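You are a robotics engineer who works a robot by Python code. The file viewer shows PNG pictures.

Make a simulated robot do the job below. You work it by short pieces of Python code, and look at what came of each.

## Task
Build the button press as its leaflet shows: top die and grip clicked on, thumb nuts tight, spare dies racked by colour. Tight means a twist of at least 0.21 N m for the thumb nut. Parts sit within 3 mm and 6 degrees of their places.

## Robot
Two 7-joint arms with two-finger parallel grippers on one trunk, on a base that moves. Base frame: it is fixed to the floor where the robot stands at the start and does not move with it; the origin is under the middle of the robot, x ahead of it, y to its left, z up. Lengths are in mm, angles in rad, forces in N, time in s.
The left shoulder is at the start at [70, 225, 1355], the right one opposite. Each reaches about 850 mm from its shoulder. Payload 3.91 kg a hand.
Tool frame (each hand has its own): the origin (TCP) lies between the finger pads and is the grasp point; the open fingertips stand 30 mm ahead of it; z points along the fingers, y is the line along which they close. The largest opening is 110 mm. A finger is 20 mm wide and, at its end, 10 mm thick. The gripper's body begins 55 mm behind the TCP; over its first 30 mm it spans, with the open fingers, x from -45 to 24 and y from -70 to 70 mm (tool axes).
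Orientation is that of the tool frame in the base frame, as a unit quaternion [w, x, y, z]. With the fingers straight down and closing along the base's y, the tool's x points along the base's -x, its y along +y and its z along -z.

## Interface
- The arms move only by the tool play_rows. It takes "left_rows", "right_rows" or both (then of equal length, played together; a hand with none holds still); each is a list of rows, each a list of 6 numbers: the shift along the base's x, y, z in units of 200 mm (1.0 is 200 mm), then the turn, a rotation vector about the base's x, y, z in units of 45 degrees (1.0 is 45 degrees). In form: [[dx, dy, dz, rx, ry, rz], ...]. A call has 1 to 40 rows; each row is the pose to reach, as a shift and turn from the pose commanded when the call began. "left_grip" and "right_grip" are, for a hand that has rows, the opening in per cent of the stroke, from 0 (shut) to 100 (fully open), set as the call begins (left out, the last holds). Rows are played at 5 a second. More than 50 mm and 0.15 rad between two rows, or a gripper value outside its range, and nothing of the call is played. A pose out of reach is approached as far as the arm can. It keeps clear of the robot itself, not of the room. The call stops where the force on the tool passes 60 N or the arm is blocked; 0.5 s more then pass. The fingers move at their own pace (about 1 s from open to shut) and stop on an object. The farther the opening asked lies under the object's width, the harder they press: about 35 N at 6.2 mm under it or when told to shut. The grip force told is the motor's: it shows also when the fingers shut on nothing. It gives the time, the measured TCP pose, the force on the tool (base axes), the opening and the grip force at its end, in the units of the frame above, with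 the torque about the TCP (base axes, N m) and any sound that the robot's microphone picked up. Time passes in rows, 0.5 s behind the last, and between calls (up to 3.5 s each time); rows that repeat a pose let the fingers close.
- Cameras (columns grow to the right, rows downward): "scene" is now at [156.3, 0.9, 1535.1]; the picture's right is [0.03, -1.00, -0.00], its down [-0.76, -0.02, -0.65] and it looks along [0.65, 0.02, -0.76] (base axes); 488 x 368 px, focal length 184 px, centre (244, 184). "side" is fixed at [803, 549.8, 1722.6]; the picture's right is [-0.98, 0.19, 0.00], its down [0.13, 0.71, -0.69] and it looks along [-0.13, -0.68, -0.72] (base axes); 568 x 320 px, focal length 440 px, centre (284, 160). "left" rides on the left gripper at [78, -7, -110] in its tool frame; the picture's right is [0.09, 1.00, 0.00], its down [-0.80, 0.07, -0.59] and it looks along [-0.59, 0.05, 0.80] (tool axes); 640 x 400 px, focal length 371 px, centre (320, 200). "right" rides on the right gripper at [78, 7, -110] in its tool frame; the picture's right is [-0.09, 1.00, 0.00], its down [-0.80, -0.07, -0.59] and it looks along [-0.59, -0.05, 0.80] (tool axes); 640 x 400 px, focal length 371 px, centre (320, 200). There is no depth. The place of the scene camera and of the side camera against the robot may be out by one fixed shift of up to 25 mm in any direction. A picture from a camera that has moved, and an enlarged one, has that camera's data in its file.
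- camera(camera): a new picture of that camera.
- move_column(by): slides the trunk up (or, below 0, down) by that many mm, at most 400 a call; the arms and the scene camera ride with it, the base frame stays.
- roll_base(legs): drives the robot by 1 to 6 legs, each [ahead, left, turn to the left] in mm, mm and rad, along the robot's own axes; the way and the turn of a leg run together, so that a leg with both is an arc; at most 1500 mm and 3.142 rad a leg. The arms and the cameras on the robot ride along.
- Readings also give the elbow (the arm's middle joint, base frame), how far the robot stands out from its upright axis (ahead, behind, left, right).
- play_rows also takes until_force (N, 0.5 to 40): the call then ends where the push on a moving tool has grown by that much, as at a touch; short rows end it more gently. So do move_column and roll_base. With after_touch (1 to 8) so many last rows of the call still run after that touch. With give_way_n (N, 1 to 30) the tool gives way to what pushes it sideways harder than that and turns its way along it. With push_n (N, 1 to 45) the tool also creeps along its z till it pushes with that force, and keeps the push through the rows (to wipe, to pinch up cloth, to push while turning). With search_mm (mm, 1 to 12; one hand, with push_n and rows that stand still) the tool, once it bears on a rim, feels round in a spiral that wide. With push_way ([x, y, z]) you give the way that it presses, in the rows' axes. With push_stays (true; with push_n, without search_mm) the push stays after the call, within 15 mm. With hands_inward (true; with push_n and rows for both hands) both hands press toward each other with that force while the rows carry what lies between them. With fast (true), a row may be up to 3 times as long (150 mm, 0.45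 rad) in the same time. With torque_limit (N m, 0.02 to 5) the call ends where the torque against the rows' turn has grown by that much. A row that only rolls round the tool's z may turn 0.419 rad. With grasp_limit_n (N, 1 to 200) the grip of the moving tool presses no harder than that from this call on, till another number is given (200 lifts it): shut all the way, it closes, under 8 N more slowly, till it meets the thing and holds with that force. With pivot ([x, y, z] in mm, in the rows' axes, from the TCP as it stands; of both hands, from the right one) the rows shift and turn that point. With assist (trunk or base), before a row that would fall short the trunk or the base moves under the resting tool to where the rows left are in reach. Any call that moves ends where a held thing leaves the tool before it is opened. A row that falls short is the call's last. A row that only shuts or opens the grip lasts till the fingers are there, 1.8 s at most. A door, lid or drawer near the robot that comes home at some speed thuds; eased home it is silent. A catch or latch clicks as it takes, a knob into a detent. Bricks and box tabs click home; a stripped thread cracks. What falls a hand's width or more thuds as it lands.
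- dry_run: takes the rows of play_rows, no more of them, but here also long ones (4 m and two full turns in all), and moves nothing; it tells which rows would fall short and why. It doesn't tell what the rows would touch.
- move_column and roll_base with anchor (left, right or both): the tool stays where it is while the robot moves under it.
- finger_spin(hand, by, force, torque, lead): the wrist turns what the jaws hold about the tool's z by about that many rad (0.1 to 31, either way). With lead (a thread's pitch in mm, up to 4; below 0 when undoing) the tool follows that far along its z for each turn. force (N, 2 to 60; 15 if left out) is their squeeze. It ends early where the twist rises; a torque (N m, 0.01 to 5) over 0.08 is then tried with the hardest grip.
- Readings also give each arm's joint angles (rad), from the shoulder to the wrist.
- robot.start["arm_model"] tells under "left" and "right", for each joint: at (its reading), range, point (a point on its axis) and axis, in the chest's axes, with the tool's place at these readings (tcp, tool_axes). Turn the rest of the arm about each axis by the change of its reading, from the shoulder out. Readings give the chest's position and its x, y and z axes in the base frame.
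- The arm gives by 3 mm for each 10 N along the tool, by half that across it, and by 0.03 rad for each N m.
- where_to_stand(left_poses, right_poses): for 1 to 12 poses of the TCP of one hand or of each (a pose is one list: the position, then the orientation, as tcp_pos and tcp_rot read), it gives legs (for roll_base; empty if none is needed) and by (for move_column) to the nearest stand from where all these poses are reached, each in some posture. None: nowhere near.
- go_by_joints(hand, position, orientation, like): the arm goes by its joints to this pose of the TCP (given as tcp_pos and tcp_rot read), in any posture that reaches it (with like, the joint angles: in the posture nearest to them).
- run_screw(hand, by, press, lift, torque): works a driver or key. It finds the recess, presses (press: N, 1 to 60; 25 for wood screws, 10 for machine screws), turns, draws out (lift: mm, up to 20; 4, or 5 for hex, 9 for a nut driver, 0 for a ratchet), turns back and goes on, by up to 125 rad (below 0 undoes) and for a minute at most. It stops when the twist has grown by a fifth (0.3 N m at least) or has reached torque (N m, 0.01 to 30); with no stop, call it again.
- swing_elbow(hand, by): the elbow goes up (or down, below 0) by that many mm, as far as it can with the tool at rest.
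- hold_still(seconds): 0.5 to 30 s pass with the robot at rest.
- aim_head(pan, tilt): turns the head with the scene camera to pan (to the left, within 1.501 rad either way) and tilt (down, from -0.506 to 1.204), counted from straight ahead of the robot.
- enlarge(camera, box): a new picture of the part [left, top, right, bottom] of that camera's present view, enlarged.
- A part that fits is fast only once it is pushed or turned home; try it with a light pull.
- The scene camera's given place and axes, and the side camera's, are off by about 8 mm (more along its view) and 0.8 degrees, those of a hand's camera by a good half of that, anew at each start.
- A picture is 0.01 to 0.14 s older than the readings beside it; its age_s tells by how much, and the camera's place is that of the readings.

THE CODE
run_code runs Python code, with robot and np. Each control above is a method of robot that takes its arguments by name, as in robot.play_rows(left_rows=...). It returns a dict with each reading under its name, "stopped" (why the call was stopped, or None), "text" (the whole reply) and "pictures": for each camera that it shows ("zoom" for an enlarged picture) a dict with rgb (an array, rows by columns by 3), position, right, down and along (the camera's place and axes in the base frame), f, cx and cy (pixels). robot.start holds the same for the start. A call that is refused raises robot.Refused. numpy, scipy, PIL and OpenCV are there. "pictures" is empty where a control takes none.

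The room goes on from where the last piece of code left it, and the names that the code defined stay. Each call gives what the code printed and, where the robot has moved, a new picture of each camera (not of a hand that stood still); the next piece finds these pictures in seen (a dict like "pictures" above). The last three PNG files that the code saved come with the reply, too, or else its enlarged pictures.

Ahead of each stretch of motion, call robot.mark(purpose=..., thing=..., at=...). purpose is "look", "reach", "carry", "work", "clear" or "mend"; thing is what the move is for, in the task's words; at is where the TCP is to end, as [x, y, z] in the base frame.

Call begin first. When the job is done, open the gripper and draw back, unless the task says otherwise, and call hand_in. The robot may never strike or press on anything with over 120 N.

Request:
begin()

```text
The code runs in /workdir/runs/start0.
t: 0.0
left_tcp_pos: [502.0, 30.9, 1263.8]
left_tcp_rot: [0.0, 0.0, 1.0, 0.0]
left_ft_force: [0.5, 0.9, -1.0]
left_moment: [0.04, 0.03, 0.0]
left_gripper_width: 110.2
left_gripper_force: 0.0
left_joint angles: [2.21, 0.194, -1.915, 1.443, -1.461, 0.642, 2.745]
left_elbow: [314.6, 262.5, 1528.1]
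right_tcp_pos: [394.7, -326.7, 1185.3]
right_tcp_rot: [0.0, 0.0, 1.0, 0.001]
right_ft_force: [-0.3, 0.0, -0.1]
right_moment: [0.0, 0.04, -0.02]
right_gripper_width: 110.0
right_gripper_force: 0.3
right_joint angles: [-0.337, 2.14, 0.421, 2.136, -1.283, 0.454, 2.419]
right_elbow: [140.7, -471.9, 1508.1]
trunk travel left (down, up): [-850.0, 90.0]
robot x, y, heading: [2.1, -0.3, -0.003]
stands out: [552.0, 265.0, 335.0, 557.0]
chest position: [5.7, -1.5, 1355.4]
chest axes: [[1.0, 0.0, -0.0038], [0.0, 1.0, 0.0014], [0.0038, -0.0014, 1.0]]
head pan, tilt: [0.031, 0.864]
at 0 s; pictures: scene, right, left, side
```

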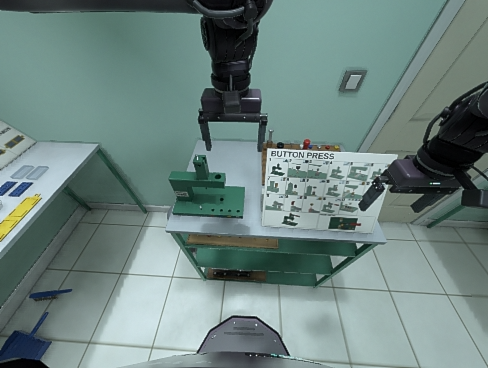

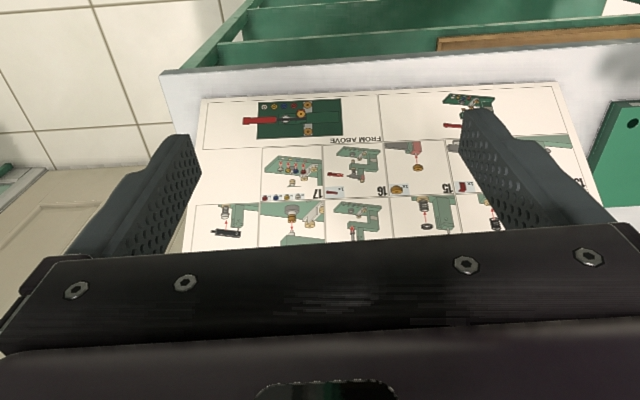

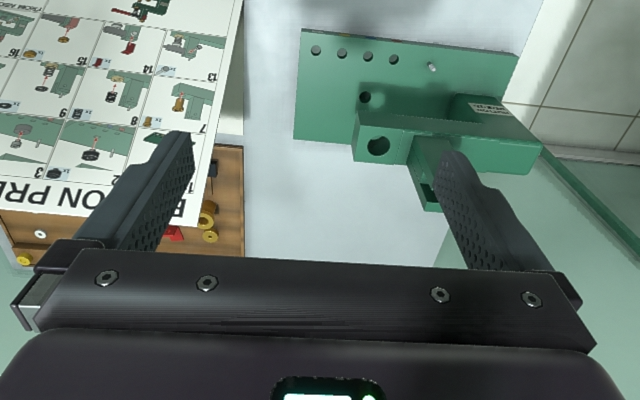

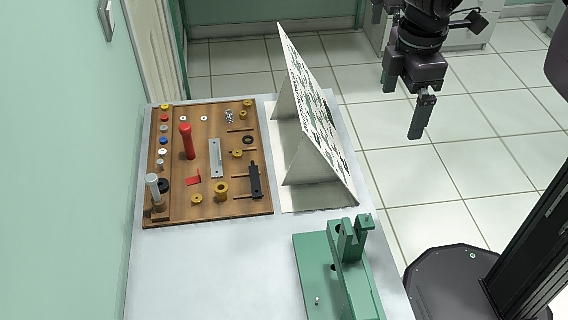

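```python
from PIL import Image
import numpy as np
def save(p,name,scale=1):
    im=Image.fromarray(np.asarray(p['rgb']).astype('uint8'))
    if scale!=1: im=im.resize((int(im.width*scale),int(im.height*scale)),Image.LANCZOS)
    im.save(name)
r=robot.enlarge(camera='scene',box=[255,140,400,240])
print(r['text'])
z=r['pictures']['zoom']; print(z['rgb'].shape,{k:v for k,v in z.items() if k!='rgb'})
save(z,'a.png')
r=robot.enlarge(camera='side',box=[130,90,290,240])
save(r['pictures']['zoom'],'b.png')
print(robot.start.keys()); print(robot.start['arm_model'])
```

```text
3.37 times; it has an f, cx and cy of its own
(368, 488, 3) {'position': array([1.5630e+02, 9.0000e-01, 1.5351e+03]), 'right': array([ 0.0318, -0.9995, -0.0016]), 'down': array([-0.7624, -0.0233, -0.6467]), 'along': array([ 0.6464,  0.0218, -0.7627]), 'f': 617.7, 'cx': -37.0, 'cy': 163.8, 'age_s': 0.107}
dict_keys(['stopped', 'text', 't', 'left_tcp_pos', 'left_tcp_rot', 'left_ft_force', 'left_moment', 'left_gripper_width', 'left_gripper_force', 'left_joint angles', 'left_elbow', 'right_tcp_pos', 'right_tcp_rot', 'right_ft_force', 'right_moment', 'right_gripper_width', 'right_gripper_force', 'right_joint angles', 'right_elbow', 'trunk travel left (down, up)', 'robot x, y, heading', 'stands out', 'chest position', 'chest axes', 'head pan, tilt', 'pictures', 'arm_model'])
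{'left': {'at': [2.21028, 0.19373, -1.91445, 1.44286, -1.46084, 0.64263, 2.74575], 'range': [[-1.15192, 2.96706], [-0.40143, 2.56563], [-2.56563, 2.56563], [0.03491, 2.51327], [-1.46608, 1.46608], [-2.00713, 2.00713], [-3.00197, 3.00197]], 'point': [[64.8, 157.0, 0.2], [64.8, 227.0, 0.1], [135.5, 244.4, 53.1], [307.3, 266.5, 173.4], [448.6, 18.5, 161.8], [490.5, 35.7, 102.0], [490.9, 35.6, 47.0]], 'axis': [[0.0, -1.0, 0.0014], [-0.5998, 0.0012, 0.8001], [-0.7852, -0.1934, -0.5883], [0.5129, 0.3294, -0.7928], [-0.7345, -0.3097, -0.6038], [-0.3854, 0.9227, -0.0044], [-0.0069, 0.0019, 1.0]], 'slides': [False, False, False, False, False, False, False], 'tcp': [491.8, 35.3, -88.0], 'tool_axes': [[-1.0, 0.0001, -0.0069], [0.0001, 1.0, -0.0019], [0.0069, -0.0019, -1.0]]}, 'right': {'at': [-0.3372, 2.1389, 0.42097, 2.13593, -1.28352, 0.45466, 2.41885], 'range': [[-1.15192, 2.96706], [-0.40143, 2.56563], [-2.56563, 2.56563], [0.03491, 2.51327], [-1.46608, 1.46608], [-2.00713, 2.00713], [-3.00197, 3.00197]], 'point': [[64.8, -153.0, 0.7], [64.8, -223.0, 0.8], [80.7, -298.8, 46.6], [137.1, -471.3, 154.2], [358.4, -301.7, 91.7], [383.5, -323.6, 24.5], [383.9, -323.6, -30.5]], 'axis': [[0.0, -1.0, 0.0014], [-0.9449, 0.0005, 0.3273], [0.1761, -0.8422, 0.5097], [-0.1344, 0.4923, 0.86], [0.671, -0.5934, 0.4446], [0.6612, 0.7502, 0.0034], [0.0068, -0.0015, -1.0]], 'slides': [False, False, False, False, False, False, False], 'tcp': [384.8, -323.8, -165.5], 'tool_axes': [[-1.0, -0.0003, -0.0068], [-0.0002, 1.0, -0.0015], [0.0068, -0.0015, -1.0]]}}
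at 0 s; pictures: a.png, b.png
```

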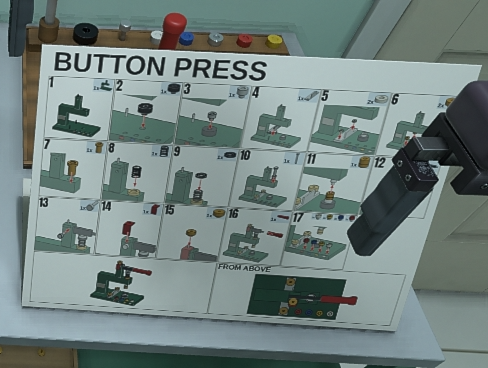

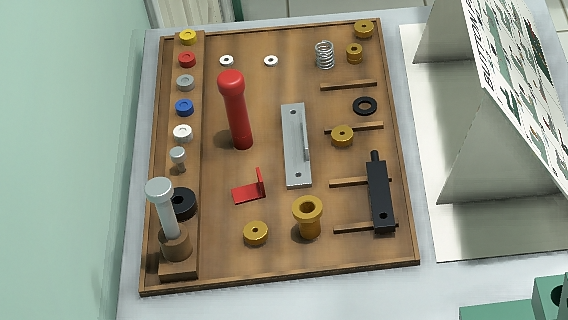

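```python
def zoom(cam,box,name=None,scale=1):
    r=robot.enlarge(camera=cam,box=[float(b) for b in box]); z=r['pictures']['zoom']
    if name: save(z,name,scale)
    return z
z=zoom('scene',[264,156,324,201],'a.png',2.5)
z=zoom('scene',[318,158,378,203],'b.png',2.5)
z=zoom('scene',[262,190,322,235],'c.png',2.5)
```

```text
at 0 s; pictures: a.png, b.png, c.png
```

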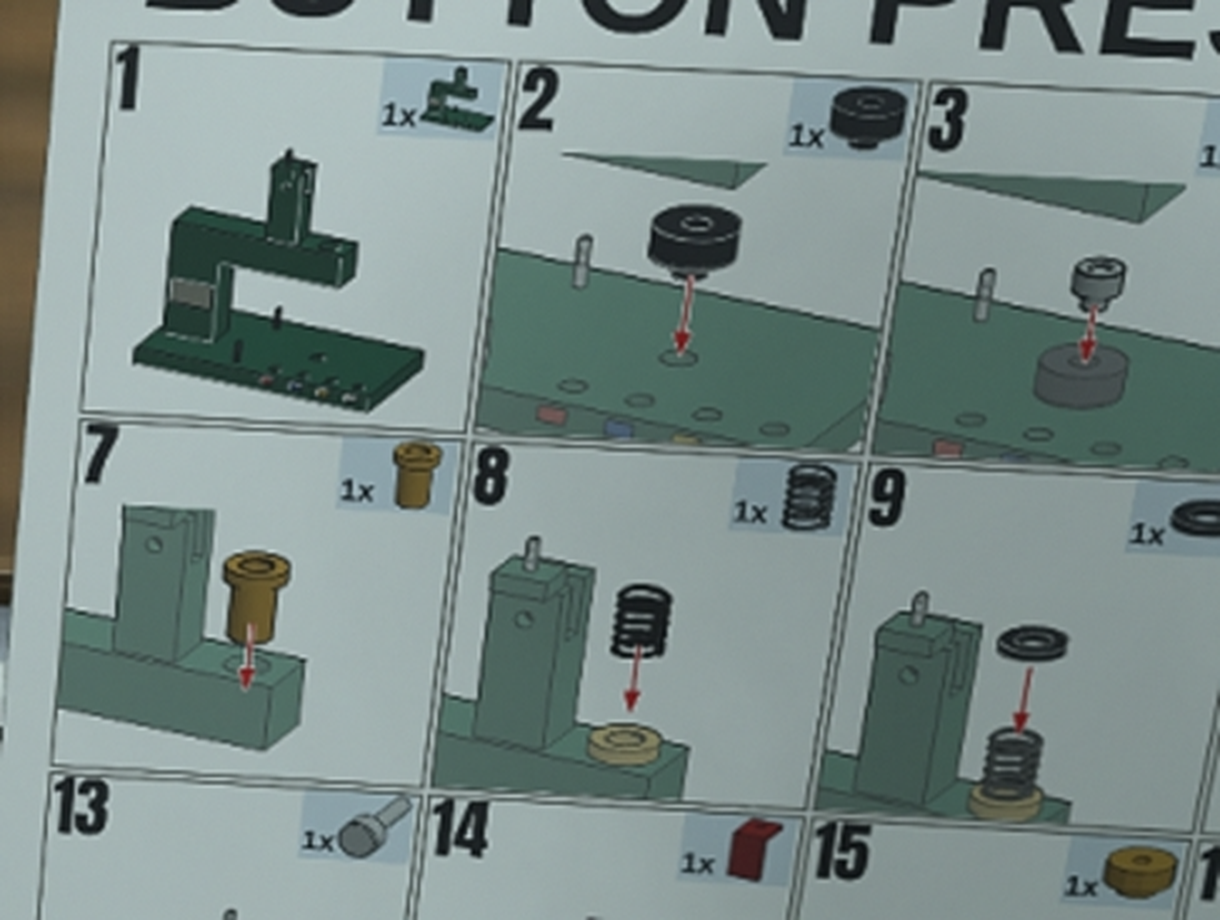

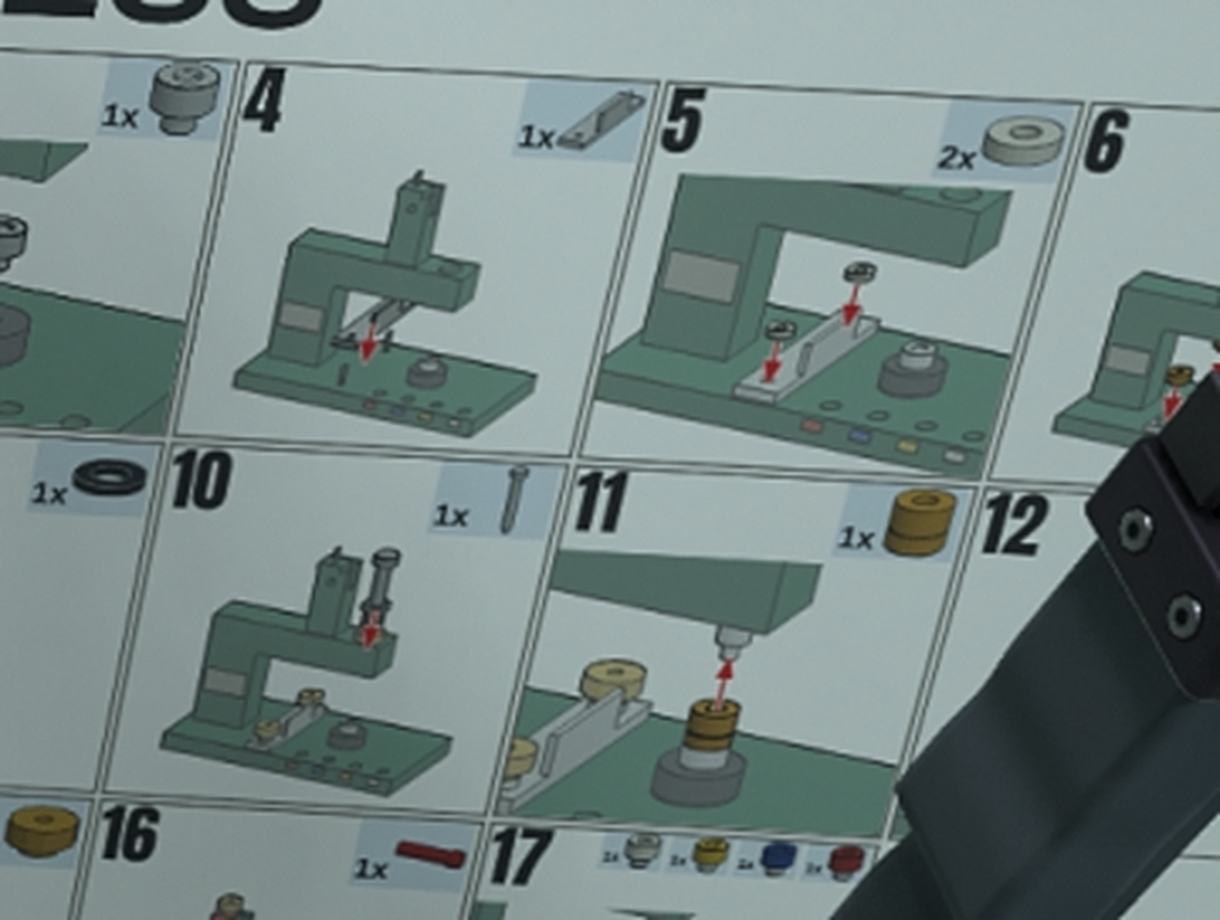

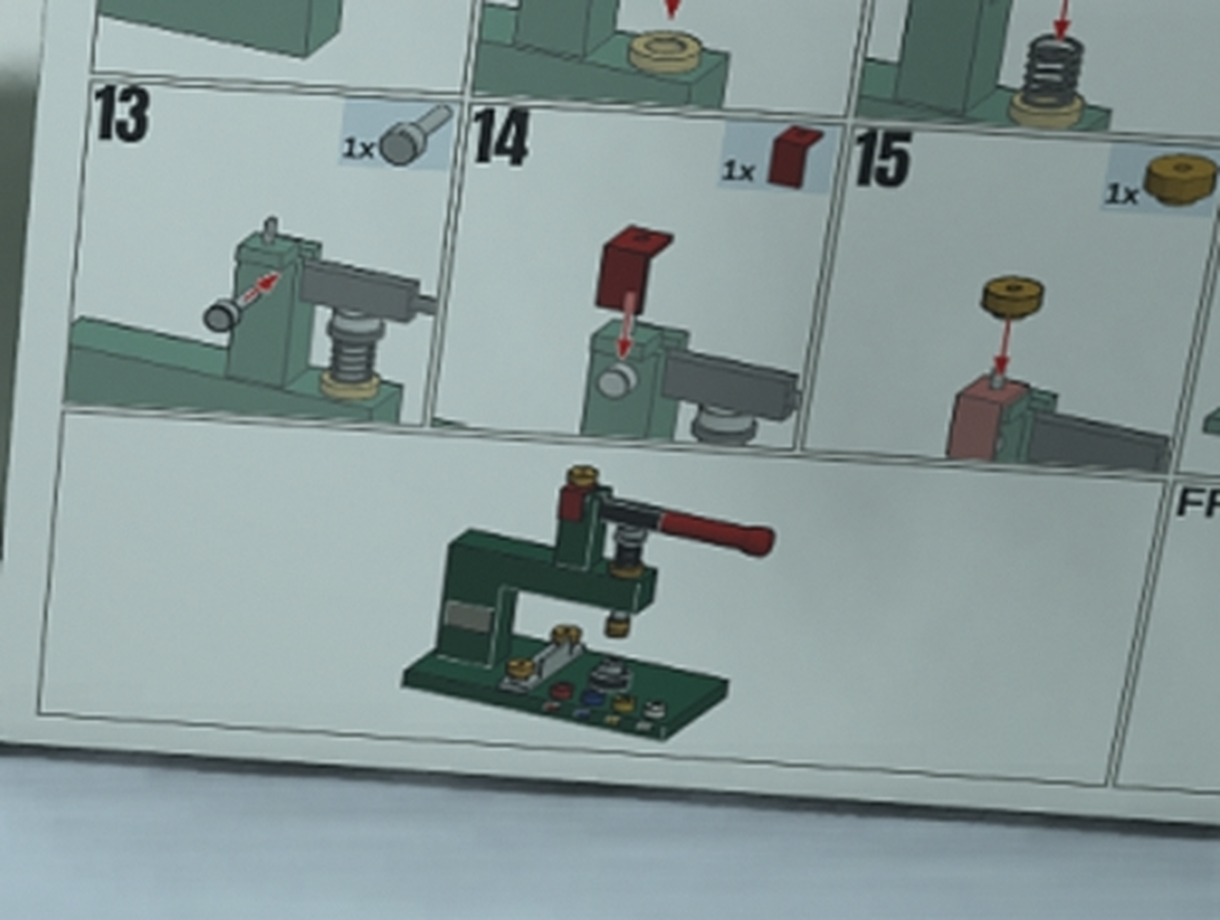

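```python
z=zoom('scene',[316,195,376,240],'a.png',2.5)
def zoomr(cam,box,name,scale=2,rot=180):
    z=zoom(cam,box)
    im=Image.fromarray(z['rgb'].astype('uint8')).rotate(rot,expand=True)
    im=im.resize((int(im.width*scale),int(im.height*scale)),Image.LANCZOS); im.save(name)
    return z
z=zoomr('right',[185,130,395,260],'b.png')
z=zoomr('right',[190,85,390,160],'c.png')
```

```text
at 0 s; pictures: a.png, b.png, c.png
```

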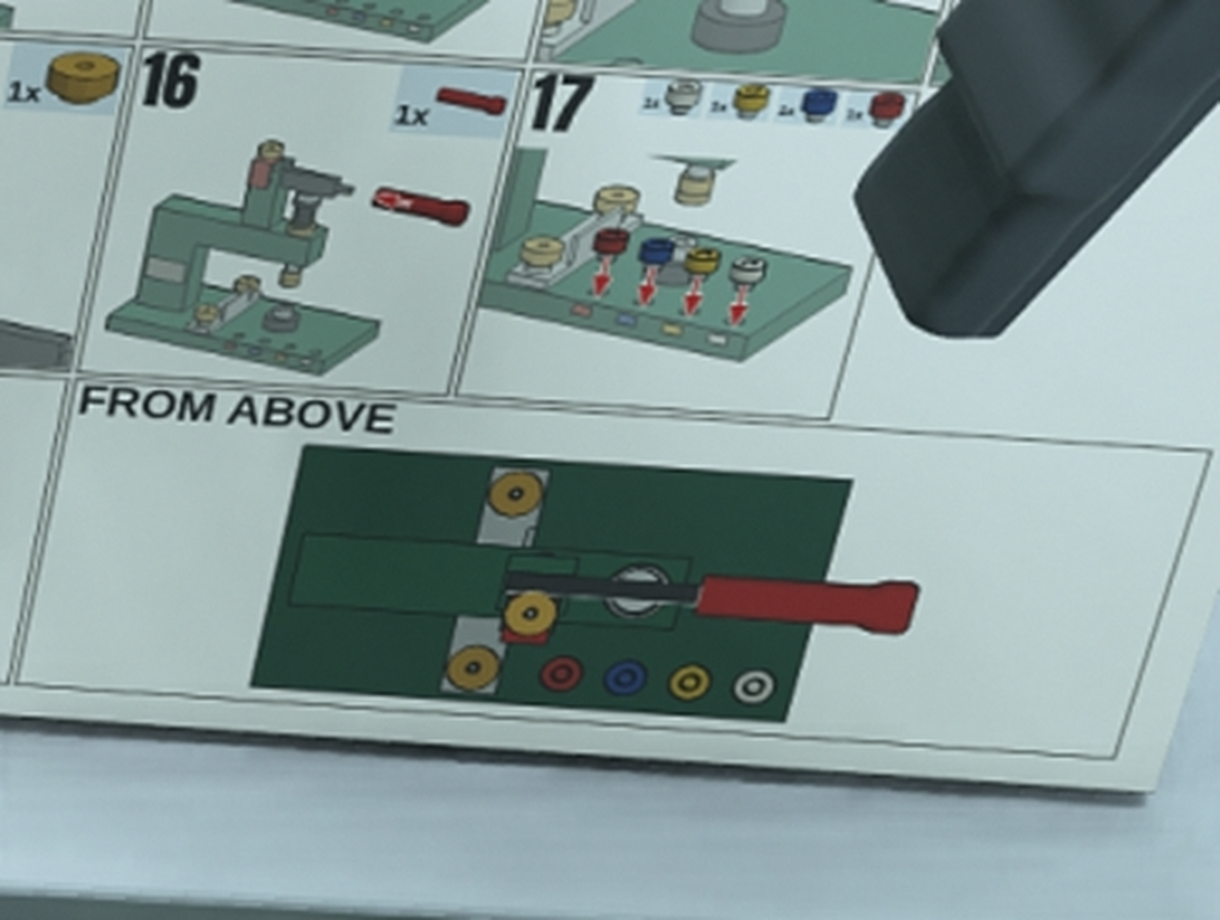

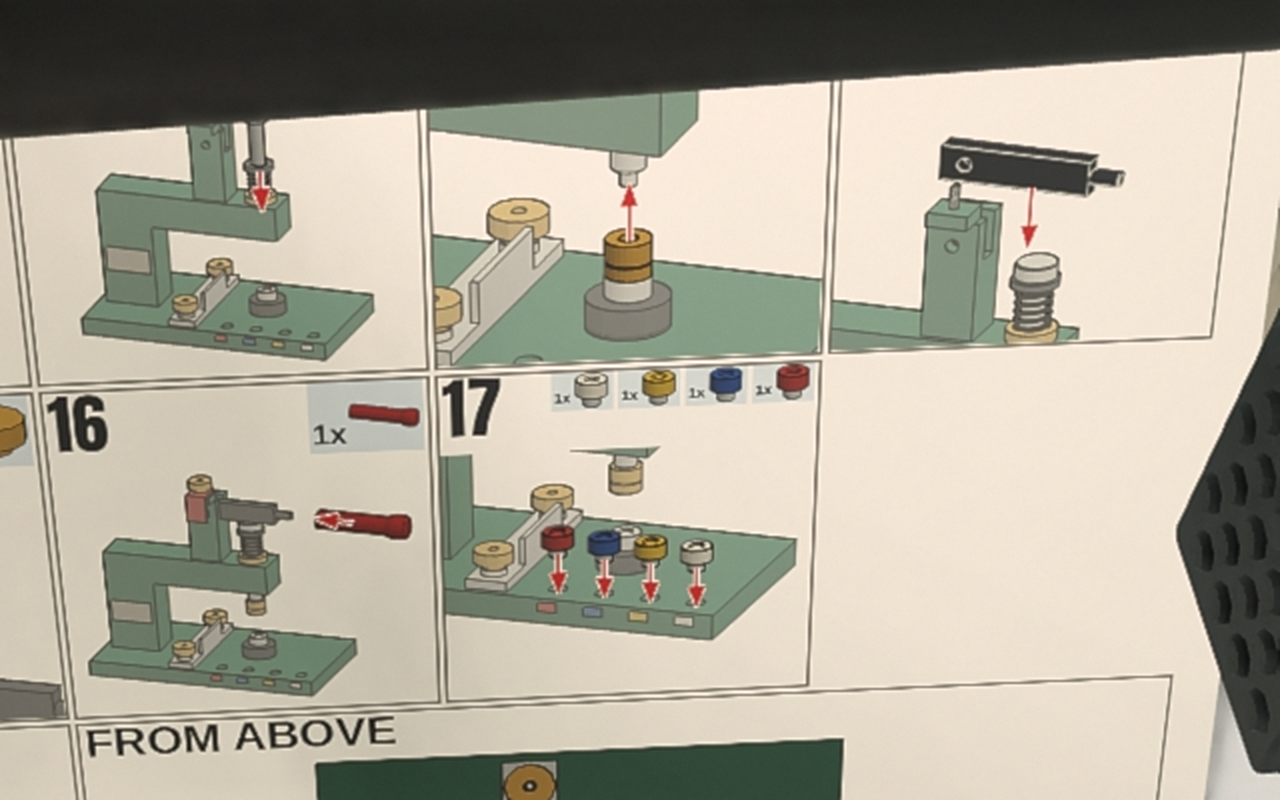

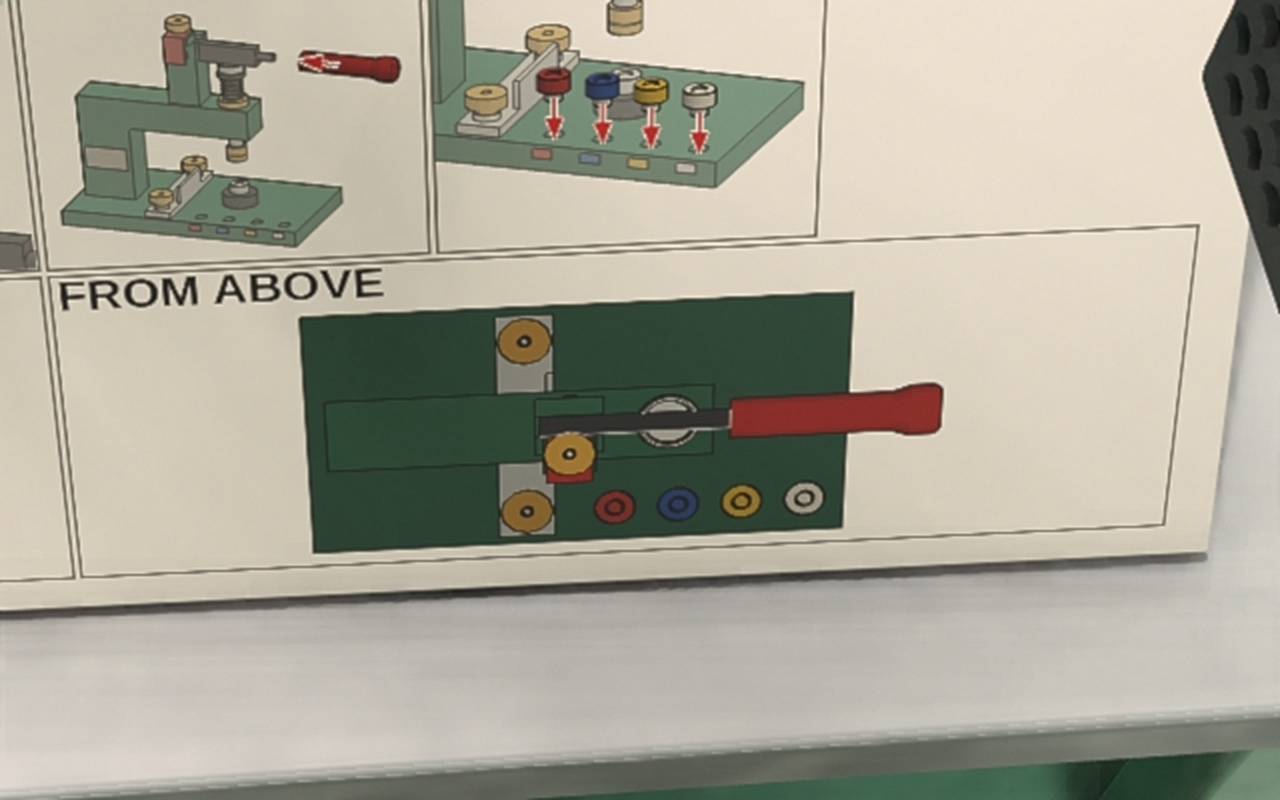

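```python
z=zoomr('left',[60,90,220,210],'a.png')
z=zoomr('left',[50,0,240,110],'b.png')
z=zoomr('left',[280,10,560,220],'c.png')
```

```text
at 0 s; pictures: a.png, b.png, c.png
```

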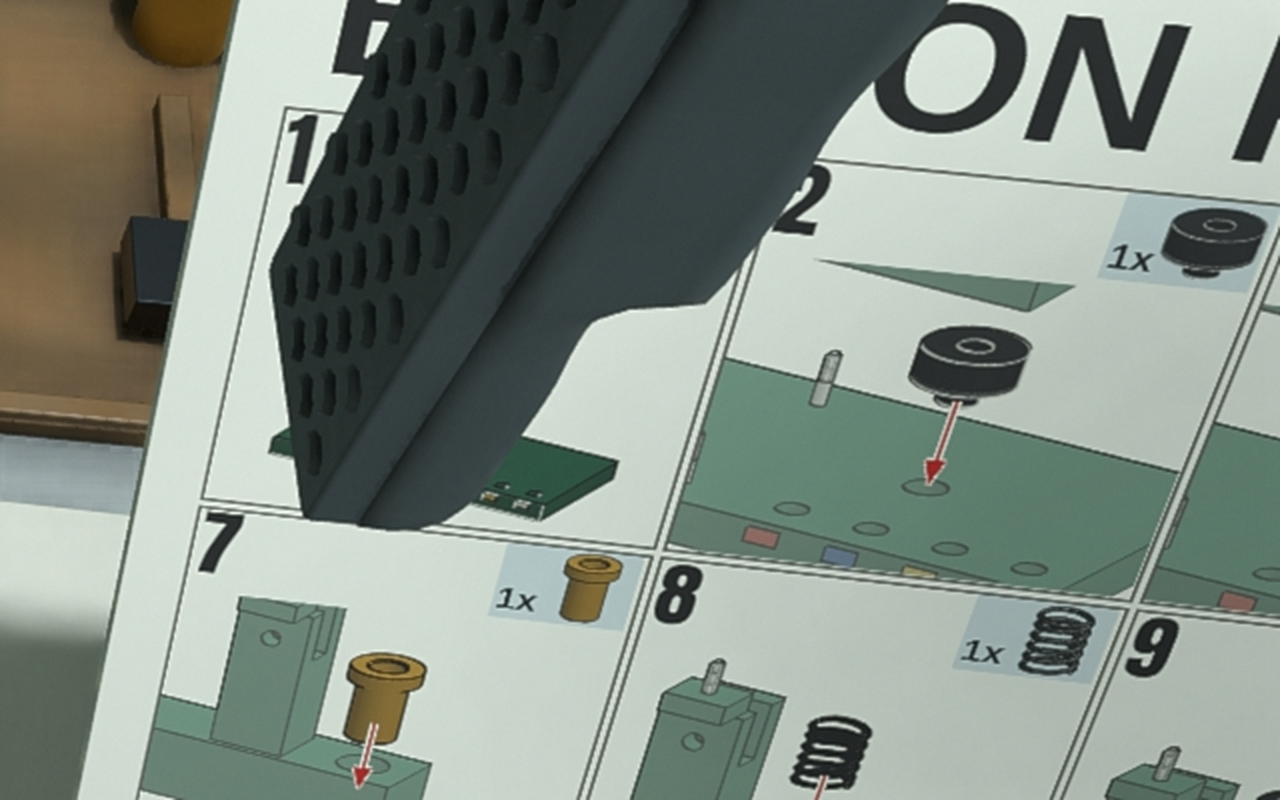

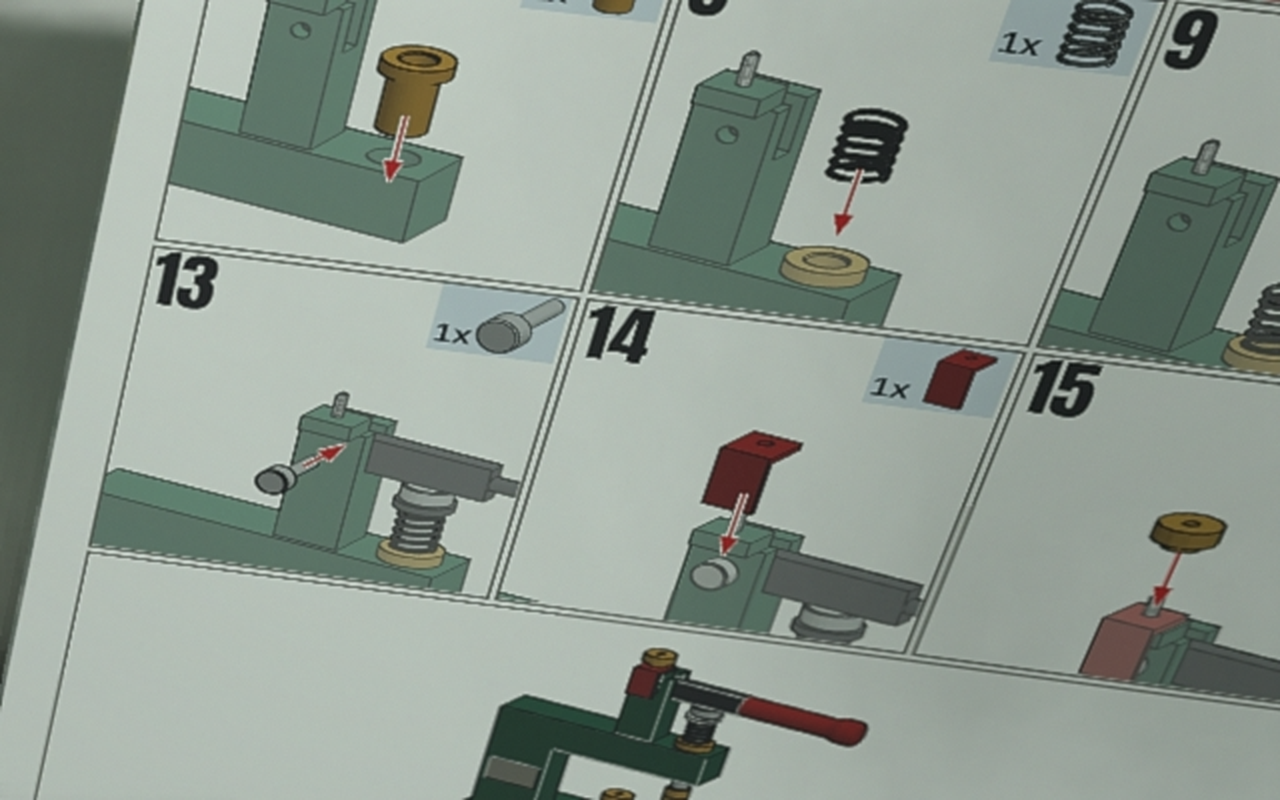

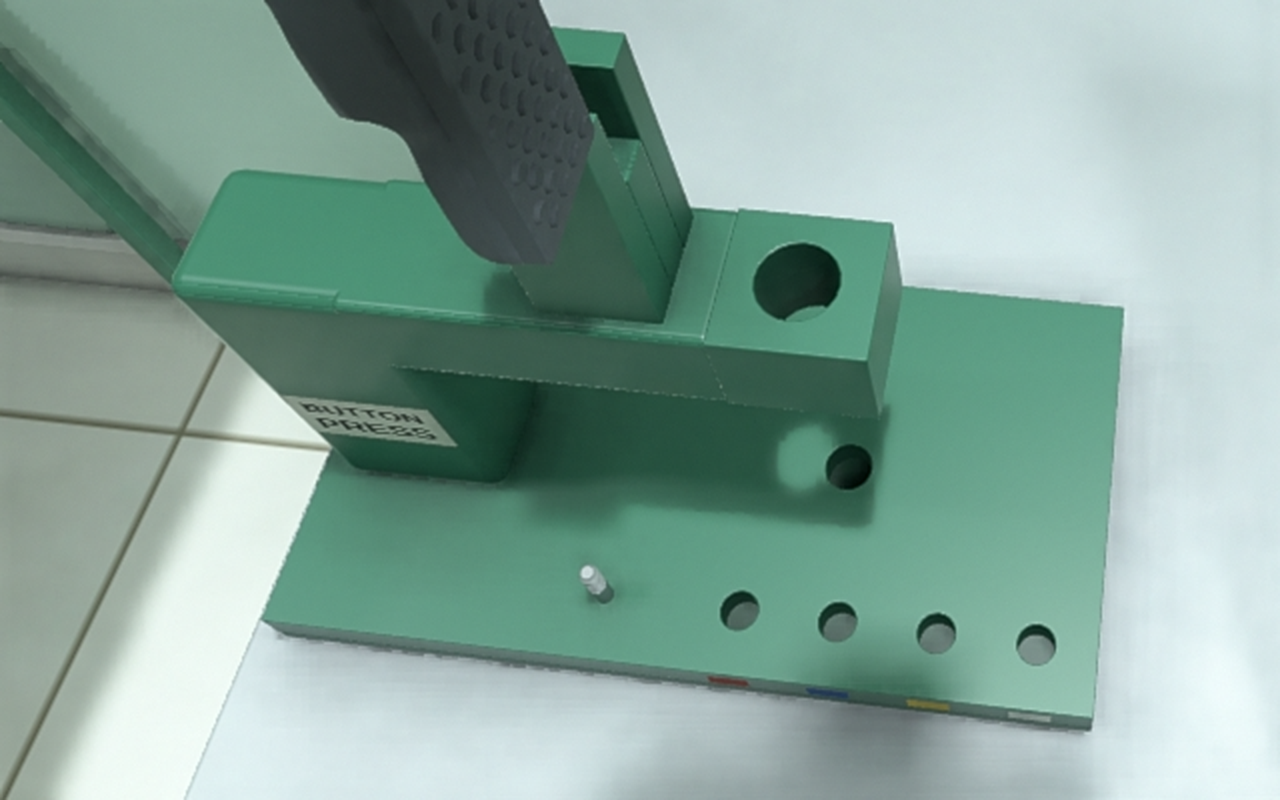

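```python
z=zoom('side',[140,160,270,232],'a.png',2.2)
z=zoom('side',[140,96,270,168],'b.png',2.2)
z=zoom('scene',[160,148,255,228],'c.png',2.5)
```

```text
at 0 s; pictures: a.png, b.png, c.png
```

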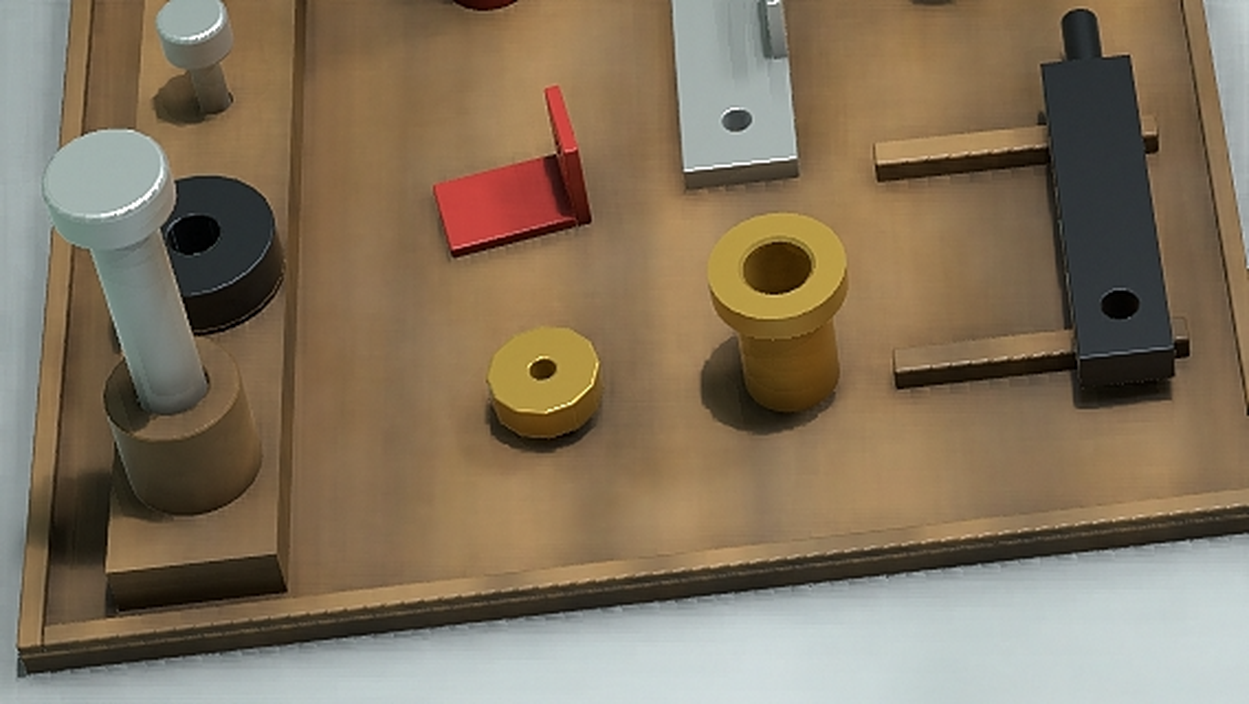

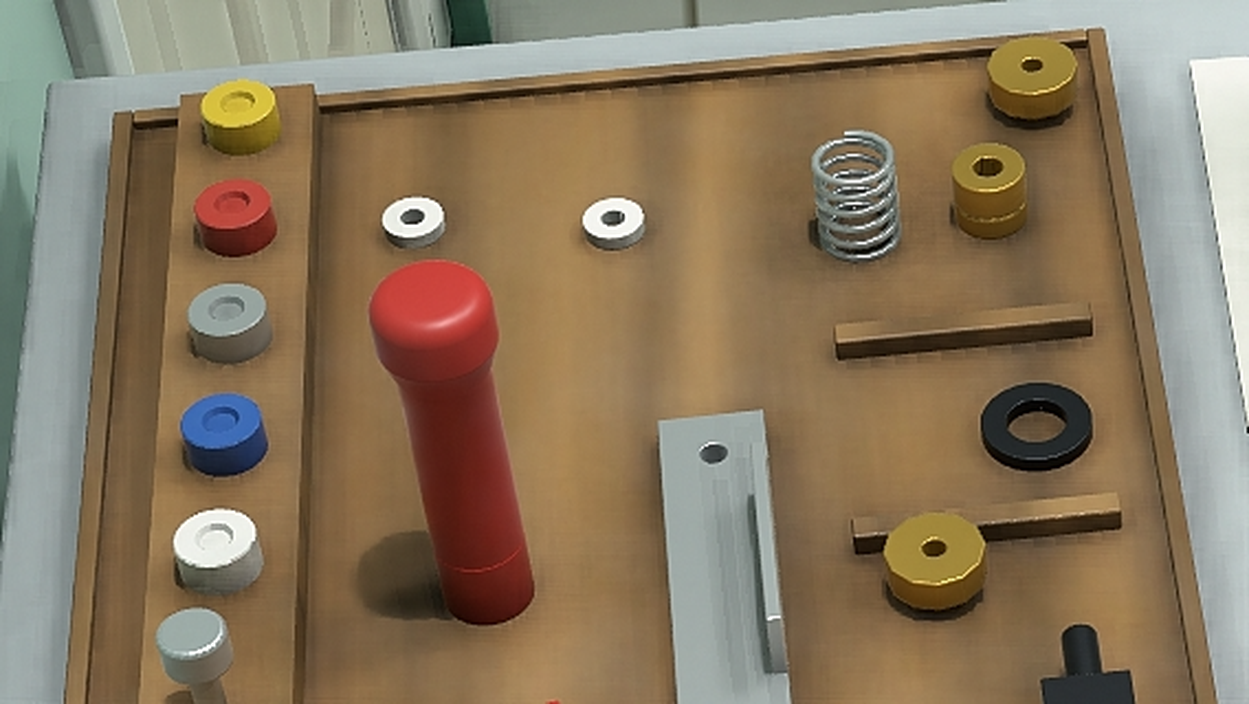

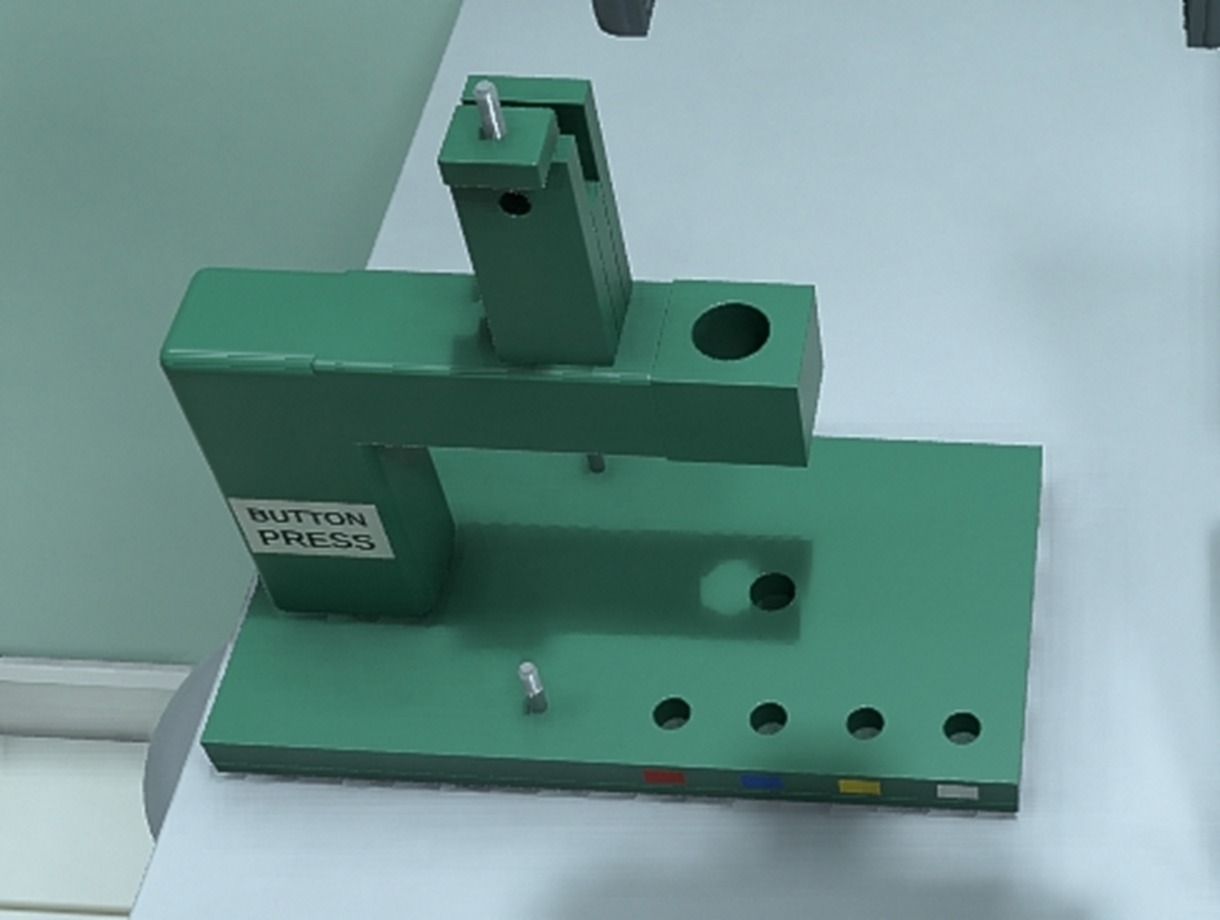

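```python
import cv2, pickle, json
from scipy.spatial.transform import Rotation as Rot
from scipy.optimize import least_squares
from PIL import ImageDraw
np.set_printoptions(precision=2,suppress=True,linewidth=160)
PICS={}
ST={'last':robot.start}
def q2R(q): return Rot.from_quat([q[1],q[2],q[3],q[0]]).as_matrix()
def R2q(R):
    q=Rot.from_matrix(R).as_quat(); return [float(q[3]),float(q[0]),float(q[1]),float(q[2])]
def pose(h,r=None):
    r=r or ST['last']; return np.array(r[h+'_tcp_pos'],float), q2R(r[h+'_tcp_rot'])
def store(key,p,cam,scale=1,rot=0):
    d=dict(p); d['cam']=cam; d['scale']=scale; d['rot']=rot
    if cam in('left','right'): d['tcp']=pose(cam); d['width']=ST['last'][cam+'_gripper_width']
    PICS[key]=d; return d
def disp(key,name=None,marks=None,lines=None):
    d=PICS[key]; im=Image.fromarray(d['rgb'].astype('uint8'))
    if d['rot']==180: im=im.rotate(180)
    s=d['scale']; im=im.resize((int(round(im.width*s)),int(round(im.height*s))),Image.BICUBIC)
    dr=ImageDraw.Draw(im)
    if marks is not None:
        for m in marks:
            u,v=todisp(key,proj(key,m)); dr.line([u-5,v,u+5,v],fill=(255,0,255)); dr.line([u,v-5,u,v+5],fill=(255,0,255))
    if lines is not None:
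        for L in lines:
            pts=[tuple(todisp(key,proj(key,m))) for m in L]; dr.line(pts,fill=(255,0,255))
    im.save(name or key+'.png')
def Z(key,cam,box,scale=2,rot=0,show=True):
    r=robot.enlarge(camera=cam,box=[float(b) for b in box]); store(key,r['pictures']['zoom'],cam,scale,rot)
    if show: disp(key)
def fromdisp(key,uv):
    d=PICS[key]; H,W=d['rgb'].shape[:2]; u=np.array(uv,float)/d['scale']
    if d['rot']==180: u=np.array([W,H])-u
    return u
def todisp(key,uv):
    d=PICS[key]; H,W=d['rgb'].shape[:2]; u=np.array(uv,float)
    if d['rot']==180: u=np.array([W,H])-u
    return u*d['scale']
CORR={c:np.zeros(6) for c in('scene','side','left','right')}
def campose(key,corr=None):
    d=PICS[key]; c=(corr or CORR)[d['cam']]
    R=np.array([d['right'],d['down'],d['along']],float).T
    U,_,Vt=np.linalg.svd(R); R=U@Vt
    p=np.array(d['position'],float)
    return p+R@c[:3], R@Rot.from_rotvec(c[3:]).as_matrix()
def proj(key,X,corr=None):
    d=PICS[key]; p,R=campose(key,corr); x=(np.array(X,float)-p)@R
    return np.stack([d['cx']+d['f']*x[...,0]/x[...,2], d['cy']+d['f']*x[...,1]/x[...,2]],-1)
def ray(key,uvd,corr=None):
    d=PICS[key]; p,R=campose(key,corr); u=fromdisp(key,uvd)
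    v=R@np.array([(u[0]-d['cx'])/d['f'],(u[1]-d['cy'])/d['f'],1]); return p,v/np.linalg.norm(v)
def tri(obs):
    A=np.zeros((3,3));b=np.zeros(3);rs=[]
    for k,uv in obs:
        p,v=ray(k,uv); M=np.eye(3)-np.outer(v,v); A+=M; b+=M@p; rs.append((p,M))
    X=np.linalg.solve(A,b); return X,np.array([np.linalg.norm(M@(X-p)) for p,M in rs])
def onz(key,uv,z):
    p,v=ray(key,uv); return p+v*(z-p[2])/v[2]
Z('s0','scene',[166,150,248,222],2.5)
Z('l0','left',[285,15,555,215],2,180)
Z('d0','side',[280,205,400,320],3)
```

```text
at 0 s; pictures: s0.png, l0.png, d0.png
```

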